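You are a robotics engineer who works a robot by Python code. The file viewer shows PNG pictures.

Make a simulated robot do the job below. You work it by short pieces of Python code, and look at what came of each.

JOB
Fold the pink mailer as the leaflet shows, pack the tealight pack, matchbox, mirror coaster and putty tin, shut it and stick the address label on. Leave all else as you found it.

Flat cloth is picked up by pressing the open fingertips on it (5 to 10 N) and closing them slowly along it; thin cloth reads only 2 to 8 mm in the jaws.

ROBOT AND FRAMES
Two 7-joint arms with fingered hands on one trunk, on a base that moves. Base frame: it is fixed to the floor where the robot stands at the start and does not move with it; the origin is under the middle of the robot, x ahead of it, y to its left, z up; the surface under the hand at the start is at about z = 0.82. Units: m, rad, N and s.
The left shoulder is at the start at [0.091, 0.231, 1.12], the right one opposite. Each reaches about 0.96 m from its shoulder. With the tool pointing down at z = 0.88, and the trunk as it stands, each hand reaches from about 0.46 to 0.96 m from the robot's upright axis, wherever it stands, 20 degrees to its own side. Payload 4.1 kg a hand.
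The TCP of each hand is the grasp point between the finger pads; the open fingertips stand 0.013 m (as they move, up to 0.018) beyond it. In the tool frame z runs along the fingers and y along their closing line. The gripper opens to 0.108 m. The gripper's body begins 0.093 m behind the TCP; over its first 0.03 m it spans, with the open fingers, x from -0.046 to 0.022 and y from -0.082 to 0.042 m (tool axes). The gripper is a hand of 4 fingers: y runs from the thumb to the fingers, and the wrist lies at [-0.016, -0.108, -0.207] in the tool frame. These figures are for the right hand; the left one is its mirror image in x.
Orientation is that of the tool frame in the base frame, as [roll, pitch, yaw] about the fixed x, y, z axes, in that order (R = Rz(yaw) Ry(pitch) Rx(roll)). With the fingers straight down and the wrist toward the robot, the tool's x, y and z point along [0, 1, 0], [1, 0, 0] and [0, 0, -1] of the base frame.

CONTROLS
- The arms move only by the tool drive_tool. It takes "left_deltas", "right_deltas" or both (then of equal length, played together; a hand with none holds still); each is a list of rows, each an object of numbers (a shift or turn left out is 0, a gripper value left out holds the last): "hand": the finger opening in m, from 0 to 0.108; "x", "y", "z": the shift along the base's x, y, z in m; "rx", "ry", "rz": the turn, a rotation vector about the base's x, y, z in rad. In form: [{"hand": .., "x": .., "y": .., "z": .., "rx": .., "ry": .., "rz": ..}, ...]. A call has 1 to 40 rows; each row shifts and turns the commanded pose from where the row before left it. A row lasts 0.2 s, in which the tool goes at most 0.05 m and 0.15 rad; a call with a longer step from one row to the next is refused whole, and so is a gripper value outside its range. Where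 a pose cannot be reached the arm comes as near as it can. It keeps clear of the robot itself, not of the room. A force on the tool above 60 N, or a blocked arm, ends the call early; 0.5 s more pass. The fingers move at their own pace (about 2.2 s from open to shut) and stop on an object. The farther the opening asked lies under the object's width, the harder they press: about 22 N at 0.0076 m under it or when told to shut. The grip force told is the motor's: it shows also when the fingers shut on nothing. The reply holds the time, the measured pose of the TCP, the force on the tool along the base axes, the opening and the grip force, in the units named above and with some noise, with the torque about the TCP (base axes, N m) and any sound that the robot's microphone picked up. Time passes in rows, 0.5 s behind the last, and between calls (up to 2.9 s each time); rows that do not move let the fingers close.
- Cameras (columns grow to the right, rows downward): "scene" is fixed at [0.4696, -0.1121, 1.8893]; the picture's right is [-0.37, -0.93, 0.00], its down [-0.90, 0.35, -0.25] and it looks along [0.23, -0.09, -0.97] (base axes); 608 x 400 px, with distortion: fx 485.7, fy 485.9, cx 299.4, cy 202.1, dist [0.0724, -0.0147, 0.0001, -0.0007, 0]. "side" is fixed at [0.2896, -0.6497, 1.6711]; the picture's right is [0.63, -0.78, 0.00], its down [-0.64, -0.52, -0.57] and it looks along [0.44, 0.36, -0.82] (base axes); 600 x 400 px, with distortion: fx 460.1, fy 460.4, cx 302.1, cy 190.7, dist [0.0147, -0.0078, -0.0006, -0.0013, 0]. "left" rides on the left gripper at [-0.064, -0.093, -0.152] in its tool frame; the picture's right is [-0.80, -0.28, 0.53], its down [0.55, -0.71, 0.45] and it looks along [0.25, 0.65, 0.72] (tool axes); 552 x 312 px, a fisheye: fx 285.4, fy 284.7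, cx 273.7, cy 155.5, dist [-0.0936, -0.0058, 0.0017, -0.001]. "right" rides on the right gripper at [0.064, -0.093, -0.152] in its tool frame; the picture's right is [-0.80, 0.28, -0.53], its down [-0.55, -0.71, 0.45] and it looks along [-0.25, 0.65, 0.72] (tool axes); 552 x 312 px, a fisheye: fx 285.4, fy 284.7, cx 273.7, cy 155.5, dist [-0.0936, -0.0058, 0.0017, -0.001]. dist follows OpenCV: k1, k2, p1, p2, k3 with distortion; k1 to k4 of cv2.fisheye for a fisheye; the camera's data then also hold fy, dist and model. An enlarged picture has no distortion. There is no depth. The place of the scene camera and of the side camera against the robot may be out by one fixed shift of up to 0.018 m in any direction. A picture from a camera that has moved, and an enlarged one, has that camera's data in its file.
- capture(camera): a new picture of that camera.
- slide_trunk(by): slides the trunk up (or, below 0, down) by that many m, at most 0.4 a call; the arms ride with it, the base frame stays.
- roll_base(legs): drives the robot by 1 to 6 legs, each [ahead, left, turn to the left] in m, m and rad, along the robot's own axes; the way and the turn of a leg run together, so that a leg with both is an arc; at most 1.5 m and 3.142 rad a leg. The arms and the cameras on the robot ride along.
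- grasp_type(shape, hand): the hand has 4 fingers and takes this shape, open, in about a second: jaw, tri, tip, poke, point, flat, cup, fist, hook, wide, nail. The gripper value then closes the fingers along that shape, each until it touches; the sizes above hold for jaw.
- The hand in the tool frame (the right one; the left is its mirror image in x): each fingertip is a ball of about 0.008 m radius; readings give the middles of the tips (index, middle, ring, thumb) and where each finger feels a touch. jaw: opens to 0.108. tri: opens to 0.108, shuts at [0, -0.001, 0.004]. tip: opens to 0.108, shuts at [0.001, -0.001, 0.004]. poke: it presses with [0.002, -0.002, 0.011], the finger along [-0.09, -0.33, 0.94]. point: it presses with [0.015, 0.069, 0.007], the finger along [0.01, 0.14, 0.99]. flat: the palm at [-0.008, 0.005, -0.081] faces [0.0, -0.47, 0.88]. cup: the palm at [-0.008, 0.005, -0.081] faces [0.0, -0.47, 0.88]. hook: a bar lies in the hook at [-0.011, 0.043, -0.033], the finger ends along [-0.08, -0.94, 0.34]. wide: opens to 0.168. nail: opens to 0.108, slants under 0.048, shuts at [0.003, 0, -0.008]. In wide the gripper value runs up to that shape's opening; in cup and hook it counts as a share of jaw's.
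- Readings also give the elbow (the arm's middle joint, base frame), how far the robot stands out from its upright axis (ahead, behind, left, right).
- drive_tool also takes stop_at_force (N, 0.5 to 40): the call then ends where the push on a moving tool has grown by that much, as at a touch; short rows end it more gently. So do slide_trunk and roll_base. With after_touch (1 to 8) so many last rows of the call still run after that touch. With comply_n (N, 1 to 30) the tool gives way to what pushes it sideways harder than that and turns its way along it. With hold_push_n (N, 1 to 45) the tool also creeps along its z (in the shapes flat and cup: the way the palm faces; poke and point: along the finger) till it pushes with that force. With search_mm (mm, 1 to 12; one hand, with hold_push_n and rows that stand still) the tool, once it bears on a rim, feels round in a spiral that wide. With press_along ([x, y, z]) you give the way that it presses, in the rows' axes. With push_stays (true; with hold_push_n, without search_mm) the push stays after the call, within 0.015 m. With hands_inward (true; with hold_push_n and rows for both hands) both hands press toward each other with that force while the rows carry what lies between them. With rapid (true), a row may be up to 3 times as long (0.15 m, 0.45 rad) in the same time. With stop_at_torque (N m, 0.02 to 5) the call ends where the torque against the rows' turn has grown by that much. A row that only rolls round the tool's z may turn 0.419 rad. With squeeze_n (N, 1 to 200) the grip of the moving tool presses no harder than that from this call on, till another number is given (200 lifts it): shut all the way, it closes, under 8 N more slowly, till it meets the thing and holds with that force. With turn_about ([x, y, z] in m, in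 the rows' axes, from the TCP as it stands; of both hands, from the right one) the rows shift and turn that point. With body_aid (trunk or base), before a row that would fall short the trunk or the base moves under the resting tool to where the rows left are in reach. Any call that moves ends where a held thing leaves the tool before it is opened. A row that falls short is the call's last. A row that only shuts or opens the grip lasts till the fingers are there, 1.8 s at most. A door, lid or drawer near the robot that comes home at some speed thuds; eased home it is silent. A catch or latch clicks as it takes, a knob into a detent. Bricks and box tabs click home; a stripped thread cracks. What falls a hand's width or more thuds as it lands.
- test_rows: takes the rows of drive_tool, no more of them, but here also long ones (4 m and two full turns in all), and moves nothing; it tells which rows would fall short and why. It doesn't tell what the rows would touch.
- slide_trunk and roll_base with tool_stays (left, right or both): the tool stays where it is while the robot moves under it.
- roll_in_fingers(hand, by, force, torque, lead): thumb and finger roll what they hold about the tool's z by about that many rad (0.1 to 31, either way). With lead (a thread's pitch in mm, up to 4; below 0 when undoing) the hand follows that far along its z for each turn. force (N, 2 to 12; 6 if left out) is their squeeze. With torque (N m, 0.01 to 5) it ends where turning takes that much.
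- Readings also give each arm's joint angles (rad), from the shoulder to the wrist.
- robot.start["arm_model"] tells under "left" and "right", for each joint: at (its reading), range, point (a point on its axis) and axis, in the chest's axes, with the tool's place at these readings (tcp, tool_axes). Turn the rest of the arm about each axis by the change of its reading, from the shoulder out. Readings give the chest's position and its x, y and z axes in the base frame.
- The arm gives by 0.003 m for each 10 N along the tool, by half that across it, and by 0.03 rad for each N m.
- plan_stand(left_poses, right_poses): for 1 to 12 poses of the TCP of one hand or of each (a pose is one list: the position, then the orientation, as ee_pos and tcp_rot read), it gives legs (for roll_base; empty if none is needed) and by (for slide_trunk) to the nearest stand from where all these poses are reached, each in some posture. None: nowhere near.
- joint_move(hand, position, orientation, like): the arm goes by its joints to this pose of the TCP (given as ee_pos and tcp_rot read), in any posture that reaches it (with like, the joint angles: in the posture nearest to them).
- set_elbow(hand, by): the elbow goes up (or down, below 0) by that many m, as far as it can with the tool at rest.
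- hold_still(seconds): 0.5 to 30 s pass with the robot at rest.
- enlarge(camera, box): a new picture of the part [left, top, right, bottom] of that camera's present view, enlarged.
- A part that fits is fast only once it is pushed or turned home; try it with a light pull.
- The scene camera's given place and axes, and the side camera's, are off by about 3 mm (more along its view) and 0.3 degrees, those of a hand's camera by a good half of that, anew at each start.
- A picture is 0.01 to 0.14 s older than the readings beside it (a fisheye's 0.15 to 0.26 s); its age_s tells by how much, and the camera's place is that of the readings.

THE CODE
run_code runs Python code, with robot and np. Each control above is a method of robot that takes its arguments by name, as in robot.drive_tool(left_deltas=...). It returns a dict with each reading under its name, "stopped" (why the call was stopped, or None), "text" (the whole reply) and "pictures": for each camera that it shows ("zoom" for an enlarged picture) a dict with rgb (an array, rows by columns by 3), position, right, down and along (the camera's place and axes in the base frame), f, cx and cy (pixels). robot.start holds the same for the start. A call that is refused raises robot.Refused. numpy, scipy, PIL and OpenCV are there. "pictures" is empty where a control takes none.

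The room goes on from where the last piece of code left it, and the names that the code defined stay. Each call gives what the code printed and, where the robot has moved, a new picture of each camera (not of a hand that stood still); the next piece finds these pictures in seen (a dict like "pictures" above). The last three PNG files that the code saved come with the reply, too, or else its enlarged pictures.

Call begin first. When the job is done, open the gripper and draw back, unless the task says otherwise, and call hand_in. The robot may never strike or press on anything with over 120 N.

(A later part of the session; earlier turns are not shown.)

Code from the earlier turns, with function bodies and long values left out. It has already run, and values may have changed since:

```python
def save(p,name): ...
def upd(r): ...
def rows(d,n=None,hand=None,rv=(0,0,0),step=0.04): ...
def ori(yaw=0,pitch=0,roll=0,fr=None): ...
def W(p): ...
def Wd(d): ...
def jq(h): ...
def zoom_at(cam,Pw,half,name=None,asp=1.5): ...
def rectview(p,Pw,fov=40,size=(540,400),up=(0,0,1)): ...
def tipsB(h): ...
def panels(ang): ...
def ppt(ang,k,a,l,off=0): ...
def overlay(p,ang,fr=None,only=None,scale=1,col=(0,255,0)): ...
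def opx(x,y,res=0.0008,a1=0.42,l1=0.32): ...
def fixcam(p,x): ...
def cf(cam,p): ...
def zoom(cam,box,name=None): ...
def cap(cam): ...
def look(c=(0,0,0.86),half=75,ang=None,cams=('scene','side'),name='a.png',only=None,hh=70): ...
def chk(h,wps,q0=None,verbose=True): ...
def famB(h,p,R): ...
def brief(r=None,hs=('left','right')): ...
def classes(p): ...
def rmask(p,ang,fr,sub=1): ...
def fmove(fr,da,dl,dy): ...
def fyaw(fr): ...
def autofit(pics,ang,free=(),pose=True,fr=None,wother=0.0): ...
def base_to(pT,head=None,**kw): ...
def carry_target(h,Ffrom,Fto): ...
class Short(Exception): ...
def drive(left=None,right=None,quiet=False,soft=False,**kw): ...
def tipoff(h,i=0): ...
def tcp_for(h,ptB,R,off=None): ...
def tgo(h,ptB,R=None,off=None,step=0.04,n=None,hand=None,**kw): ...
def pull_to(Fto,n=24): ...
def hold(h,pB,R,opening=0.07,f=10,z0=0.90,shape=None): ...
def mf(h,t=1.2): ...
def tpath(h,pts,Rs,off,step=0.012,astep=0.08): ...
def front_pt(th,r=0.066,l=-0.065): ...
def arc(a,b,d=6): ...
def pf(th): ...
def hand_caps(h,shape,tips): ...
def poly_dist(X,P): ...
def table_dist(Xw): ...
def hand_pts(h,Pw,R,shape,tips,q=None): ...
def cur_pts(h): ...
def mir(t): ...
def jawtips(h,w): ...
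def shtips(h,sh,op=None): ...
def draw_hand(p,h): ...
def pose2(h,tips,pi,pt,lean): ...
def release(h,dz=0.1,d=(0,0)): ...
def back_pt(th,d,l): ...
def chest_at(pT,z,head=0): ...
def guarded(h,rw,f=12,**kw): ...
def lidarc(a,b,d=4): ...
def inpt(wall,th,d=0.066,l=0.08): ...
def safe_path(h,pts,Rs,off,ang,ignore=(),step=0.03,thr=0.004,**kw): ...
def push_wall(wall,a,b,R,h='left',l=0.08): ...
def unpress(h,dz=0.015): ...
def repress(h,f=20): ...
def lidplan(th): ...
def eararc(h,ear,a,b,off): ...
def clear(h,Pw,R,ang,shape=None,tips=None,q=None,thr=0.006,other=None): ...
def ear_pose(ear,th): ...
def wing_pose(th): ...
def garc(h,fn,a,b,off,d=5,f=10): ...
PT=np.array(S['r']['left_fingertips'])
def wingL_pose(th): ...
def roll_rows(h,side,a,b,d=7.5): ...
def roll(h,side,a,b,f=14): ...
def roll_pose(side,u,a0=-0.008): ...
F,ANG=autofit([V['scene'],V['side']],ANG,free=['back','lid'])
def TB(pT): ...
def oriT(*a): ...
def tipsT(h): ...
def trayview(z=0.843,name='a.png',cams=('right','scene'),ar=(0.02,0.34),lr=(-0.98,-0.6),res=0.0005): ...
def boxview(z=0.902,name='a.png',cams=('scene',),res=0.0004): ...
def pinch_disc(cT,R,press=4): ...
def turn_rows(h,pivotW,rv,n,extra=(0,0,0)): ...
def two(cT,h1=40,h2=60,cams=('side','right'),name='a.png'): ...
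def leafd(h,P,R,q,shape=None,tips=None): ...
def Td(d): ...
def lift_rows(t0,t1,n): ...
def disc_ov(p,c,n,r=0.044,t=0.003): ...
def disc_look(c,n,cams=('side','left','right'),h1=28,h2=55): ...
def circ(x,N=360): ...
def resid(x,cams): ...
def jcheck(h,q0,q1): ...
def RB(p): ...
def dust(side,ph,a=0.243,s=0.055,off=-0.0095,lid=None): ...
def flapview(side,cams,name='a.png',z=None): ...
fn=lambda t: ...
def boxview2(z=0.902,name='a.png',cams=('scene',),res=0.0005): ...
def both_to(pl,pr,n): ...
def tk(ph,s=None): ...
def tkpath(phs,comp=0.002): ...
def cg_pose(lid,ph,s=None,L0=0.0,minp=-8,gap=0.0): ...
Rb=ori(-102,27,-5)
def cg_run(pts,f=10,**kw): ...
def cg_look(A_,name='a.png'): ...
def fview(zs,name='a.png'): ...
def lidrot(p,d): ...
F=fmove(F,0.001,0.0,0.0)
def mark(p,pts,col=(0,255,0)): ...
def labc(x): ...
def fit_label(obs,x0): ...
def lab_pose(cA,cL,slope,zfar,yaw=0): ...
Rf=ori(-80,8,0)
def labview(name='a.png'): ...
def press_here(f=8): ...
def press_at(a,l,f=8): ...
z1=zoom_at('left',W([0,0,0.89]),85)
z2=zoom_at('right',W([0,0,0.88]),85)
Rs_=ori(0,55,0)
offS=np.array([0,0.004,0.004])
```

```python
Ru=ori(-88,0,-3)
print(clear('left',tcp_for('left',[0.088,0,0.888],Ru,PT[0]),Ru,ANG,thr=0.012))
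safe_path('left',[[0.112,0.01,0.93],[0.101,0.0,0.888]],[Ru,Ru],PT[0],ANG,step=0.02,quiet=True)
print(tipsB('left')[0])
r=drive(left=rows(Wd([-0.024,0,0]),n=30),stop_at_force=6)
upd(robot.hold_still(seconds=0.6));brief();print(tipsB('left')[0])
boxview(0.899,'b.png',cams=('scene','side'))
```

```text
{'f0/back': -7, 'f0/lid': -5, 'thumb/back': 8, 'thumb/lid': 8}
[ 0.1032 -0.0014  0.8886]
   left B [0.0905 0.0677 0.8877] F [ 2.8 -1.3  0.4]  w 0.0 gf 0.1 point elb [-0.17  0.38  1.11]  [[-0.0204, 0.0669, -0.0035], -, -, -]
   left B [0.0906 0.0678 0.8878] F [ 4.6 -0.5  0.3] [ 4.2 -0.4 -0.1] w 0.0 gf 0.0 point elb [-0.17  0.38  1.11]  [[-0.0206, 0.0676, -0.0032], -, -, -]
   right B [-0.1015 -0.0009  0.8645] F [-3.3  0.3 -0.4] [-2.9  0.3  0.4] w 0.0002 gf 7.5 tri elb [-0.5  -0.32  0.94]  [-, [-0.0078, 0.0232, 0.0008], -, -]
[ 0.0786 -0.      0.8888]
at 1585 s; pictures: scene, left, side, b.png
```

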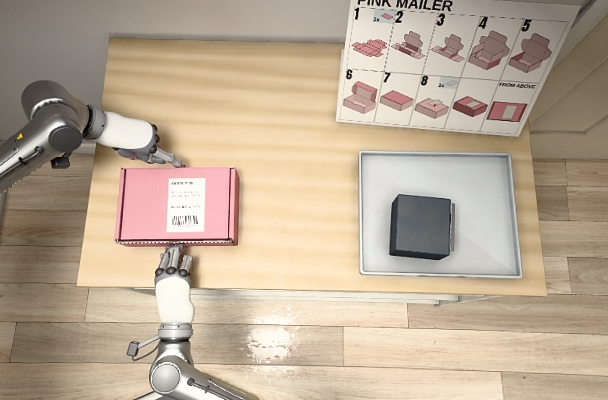

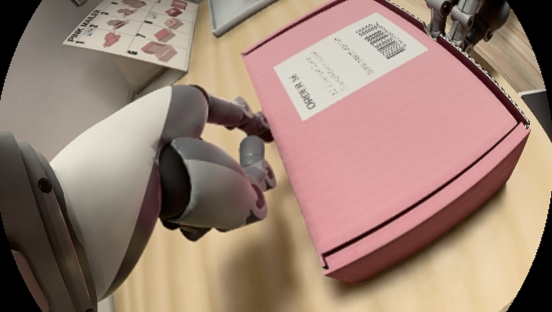

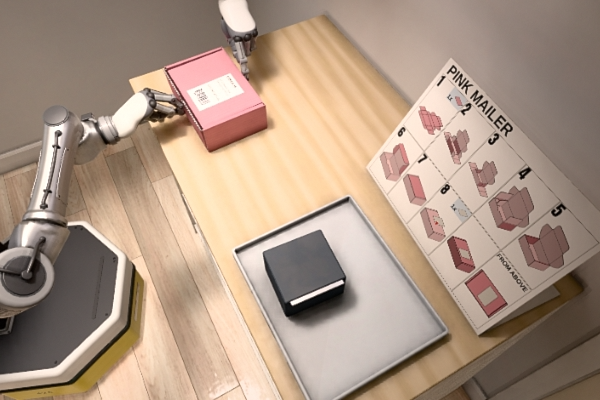

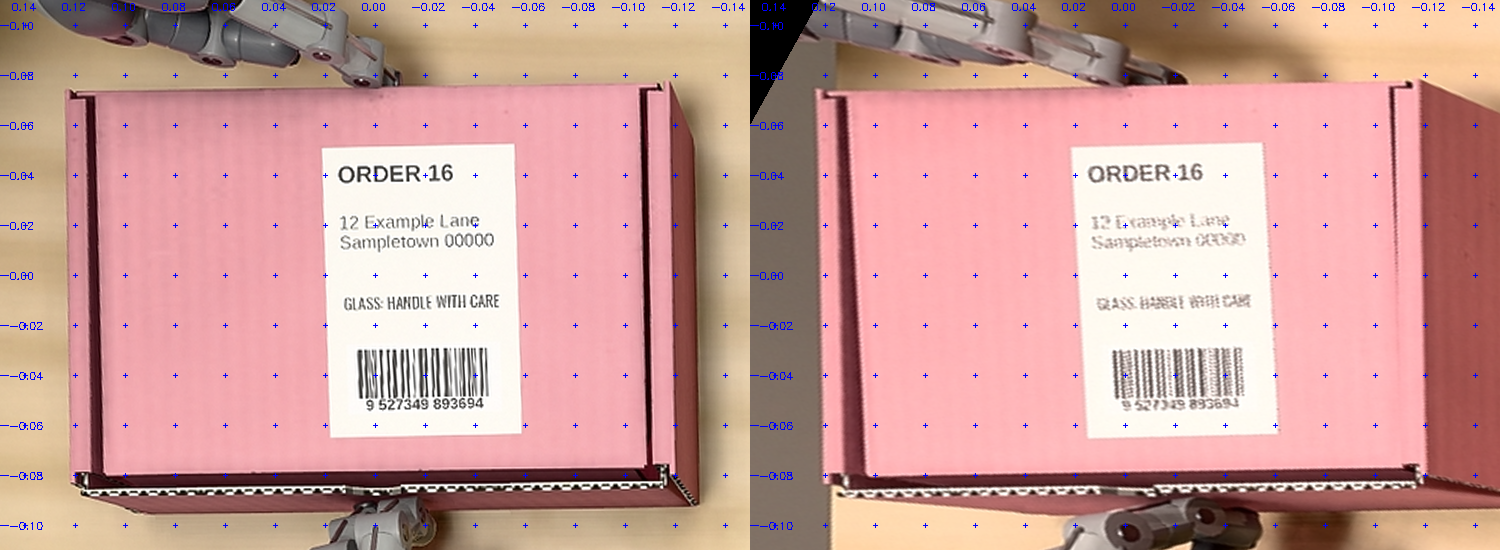

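```python
r=drive(left=rows(Wd([-0.003,0,0]),n=6),stop_at_force=3)
upd(robot.hold_still(seconds=3));brief()
drive(left=rows(Wd([0.008,0,0]),n=4)+rows(Wd([0.012,0,0]),n=2),right=rows(Wd([-0.002,0,0]),n=4)+rows(Wd([-0.02,0,0]),n=2),quiet=True,soft=True)
F=fmove(F,-0.006,0.001,0.7);ANG.update({'back':90,'lid':91.5,'tuck':86})
safe_path('left',[[0.115,0.03,0.97]],[Rf],PT[0],ANG,step=0.03,thr=0.002,quiet=True)
safe_path('right',[[-0.15,-0.04,0.93],[-0.14,-0.20,0.96]],[Rs_,ori(15,55)],offS,ANG,step=0.03,thr=0.002,quiet=True)
upd(robot.hold_still(seconds=20))
boxview(0.899,'b.png',cams=('scene','side'))
z1=zoom_at('left',W([0,0,0.89]),85);z2=zoom_at('right',W([0,0,0.87]),75)
save(np.hstack([rectview(z1,W([0,0,0.88]),fov=70,size=(700,450))['rgb'],rectview(z2,W([0,0,0.87]),fov=60,size=(700,450))['rgb']]),'a.png')
```

```text
left B [0.0878 0.0661 0.8881] F [ 5.1  0.1 -0.2]  w 0.1039 gf 0.1 point elb [-0.17  0.38  1.1 ]  [[-0.0204, 0.0676, -0.0022], -, -, -]
   left B [0.0877 0.066  0.8881] F [ 4.5 -0.4 -0.7] [ 4.8 -0.1 -0.6] w 0.1039 gf 0.1 point elb [-0.17  0.38  1.1 ]  [[-0.0202, 0.0674, -0.0018], -, -, -]
   right B [-0.1018 -0.0007  0.8647] F [-2.8  0.3  0.7] [-3.7  0.1  0.6] w 0.0002 gf 7.2 tri elb [-0.5  -0.32  0.94]  [-, [-0.0081, 0.0233, -0.0003], -, -]
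at 1626 s; pictures: scene, right, left, side, b.png, a.png
```

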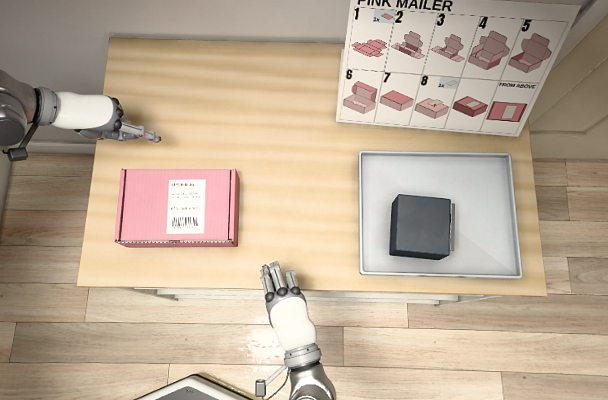

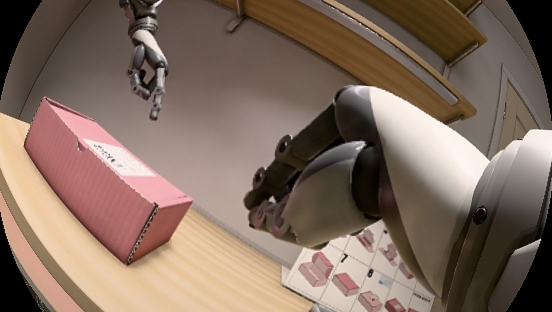

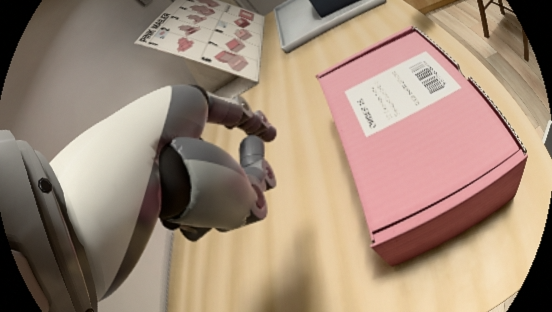

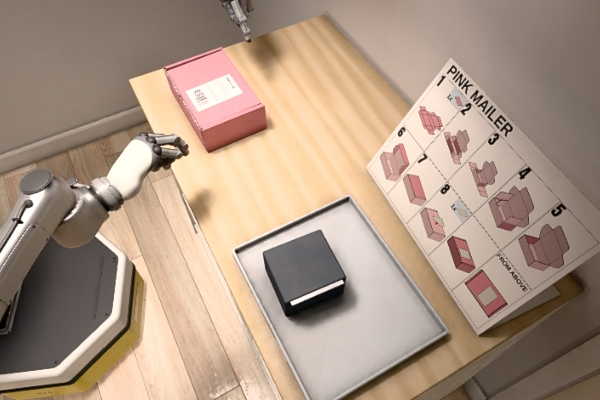

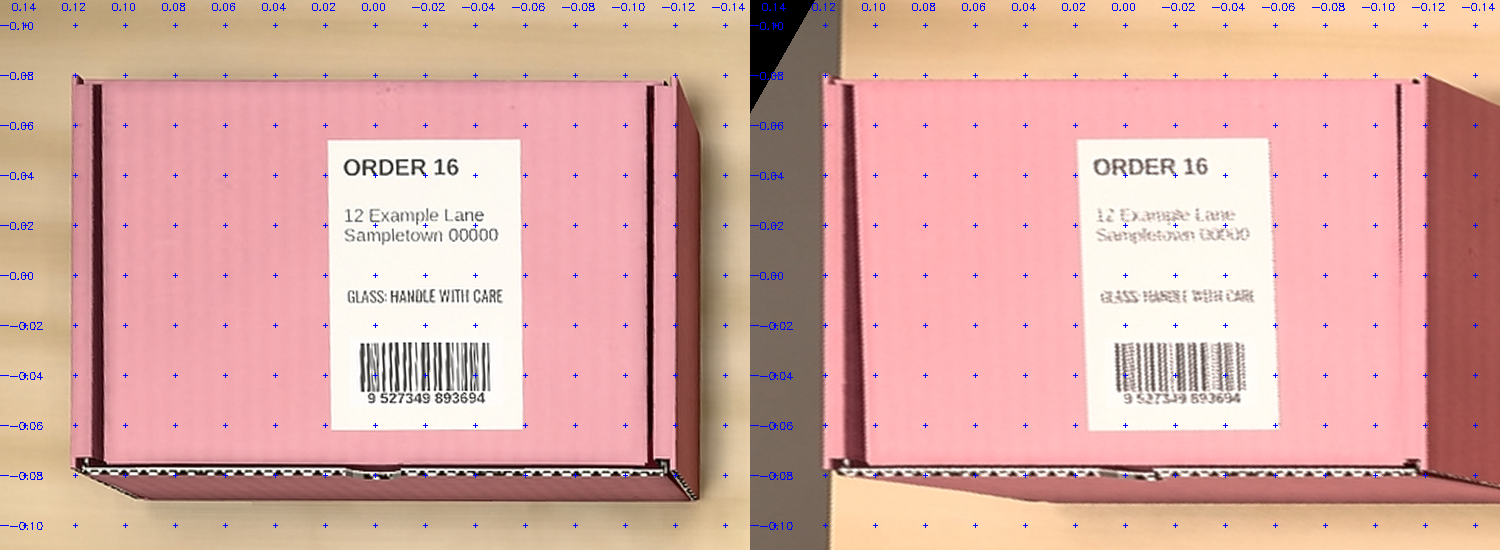

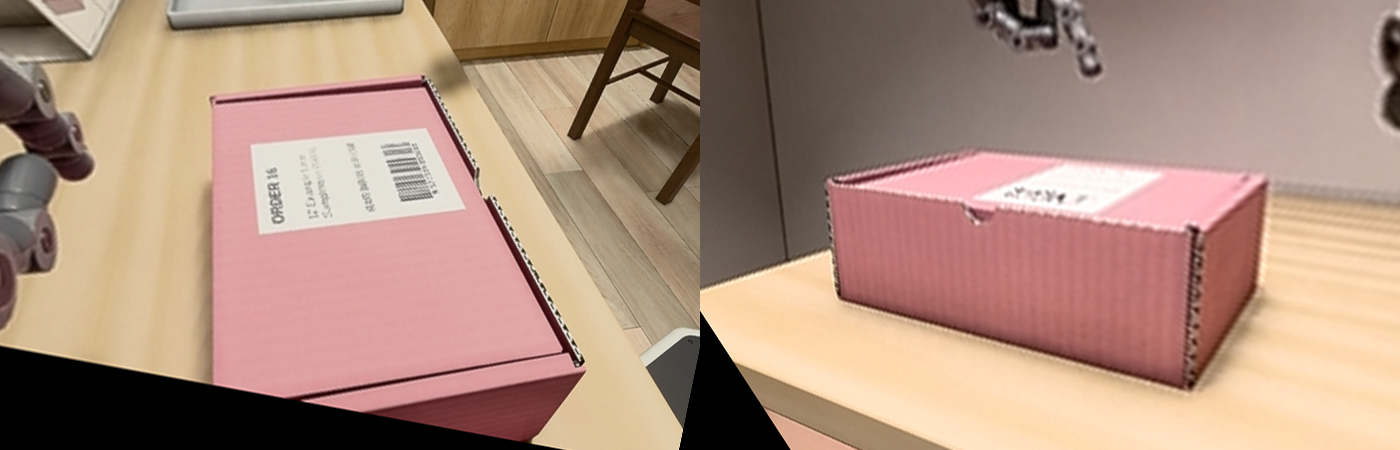

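```python
safe_path('left',[[0.05,0.16,1.04],[-0.10,0.30,1.08]],[ori(-70,5),ori(-55,0)],PT[0],ANG,step=0.04,quiet=True)
safe_path('right',[[-0.17,-0.24,1.06]],[ori(10,50)],offS,ANG,step=0.04,quiet=True)
upd(robot.grasp_type(shape='jaw',hand='left'));upd(robot.grasp_type(shape='jaw',hand='right'))
drive(left=[{'hand':0.1},{'x':0.}],right=[{'hand':0.1},{'x':0.}],quiet=True)
r=upd(robot.roll_base(legs=[[-0.12,0,0]]));brief(r)
upd(robot.hold_still(seconds=25))
s=cap('scene');d=cap('side')
s0=robot.start['pictures']['scene']['rgb'];d0=robot.start['pictures']['side']['rgb']
save(np.vstack([np.hstack([s0,d0]),np.hstack([s['rgb'],d['rgb']])]),'a.png')
boxview(0.899,'b.png',cams=('scene','side'))
```

```text
left B [-0.2386  0.4118  1.0807] F [-0.1  0.3 -0.5]  w 0.0987 gf 0.0 jaw elb [-0.55  0.62  1.48] 
   right B [-0.2821 -0.195   1.0587] F [ 0.1 -0.3  0.3]  w 0.1013 gf 0.1 jaw elb [-0.72 -0.48  1.24]
at 1664 s; pictures: scene, right, left, side, a.png, b.png
```

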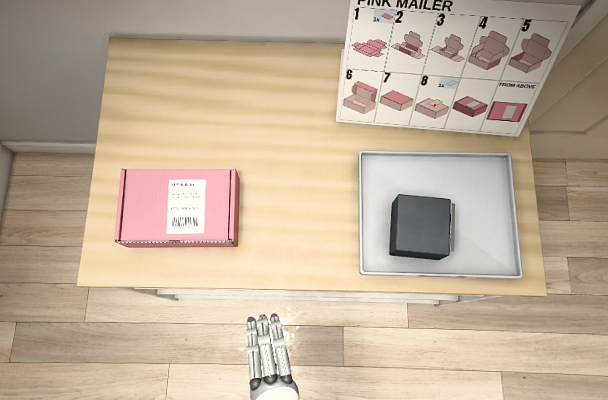

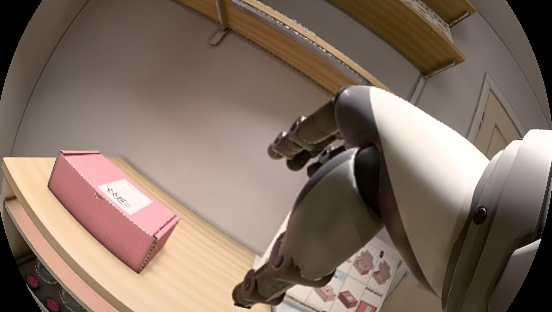

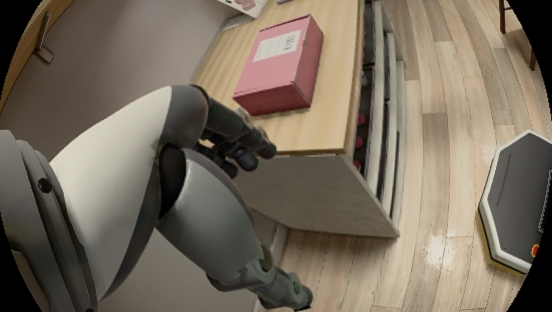

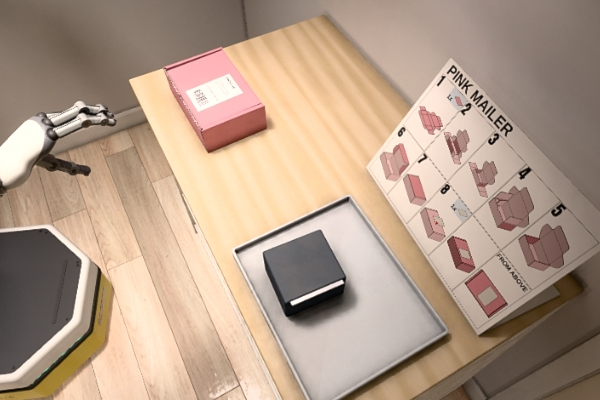

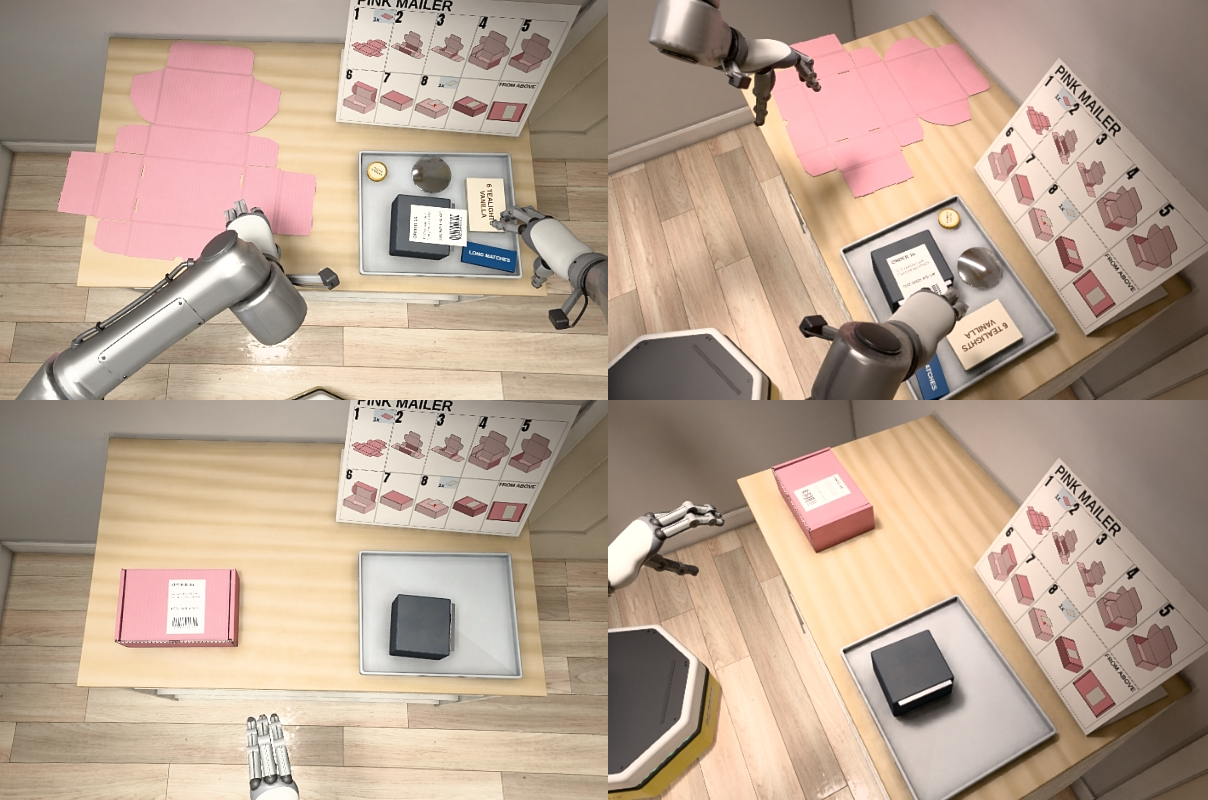

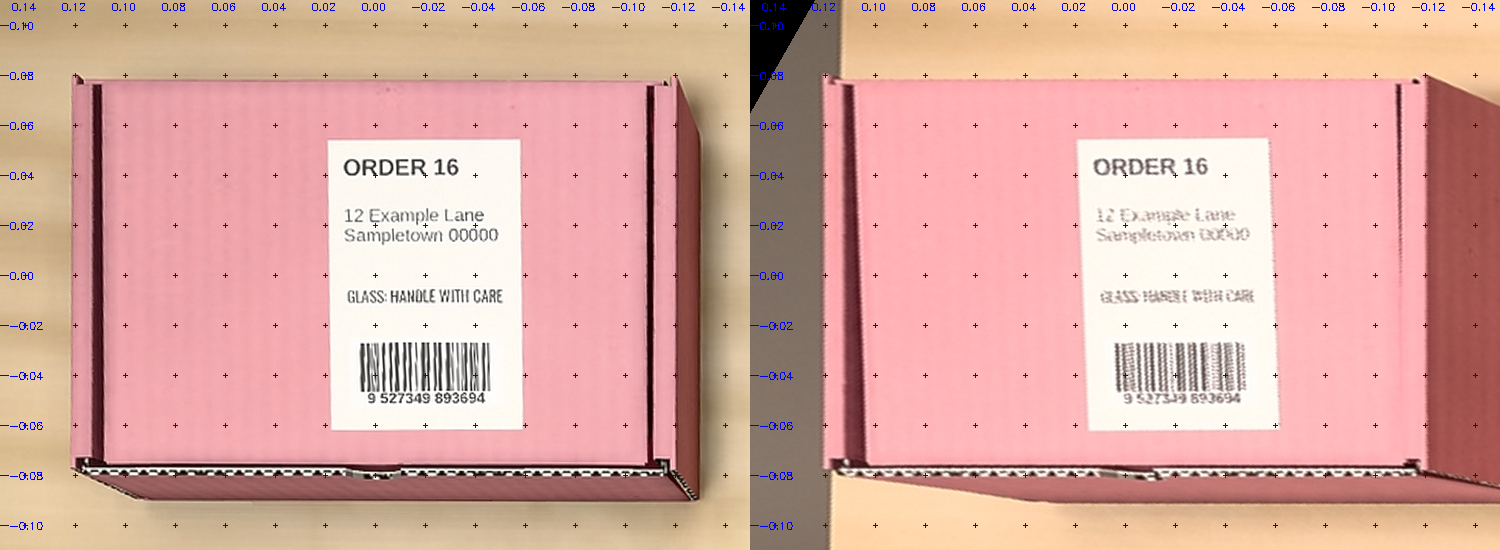

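Request:
hand_in()

```text
Handed in.
```

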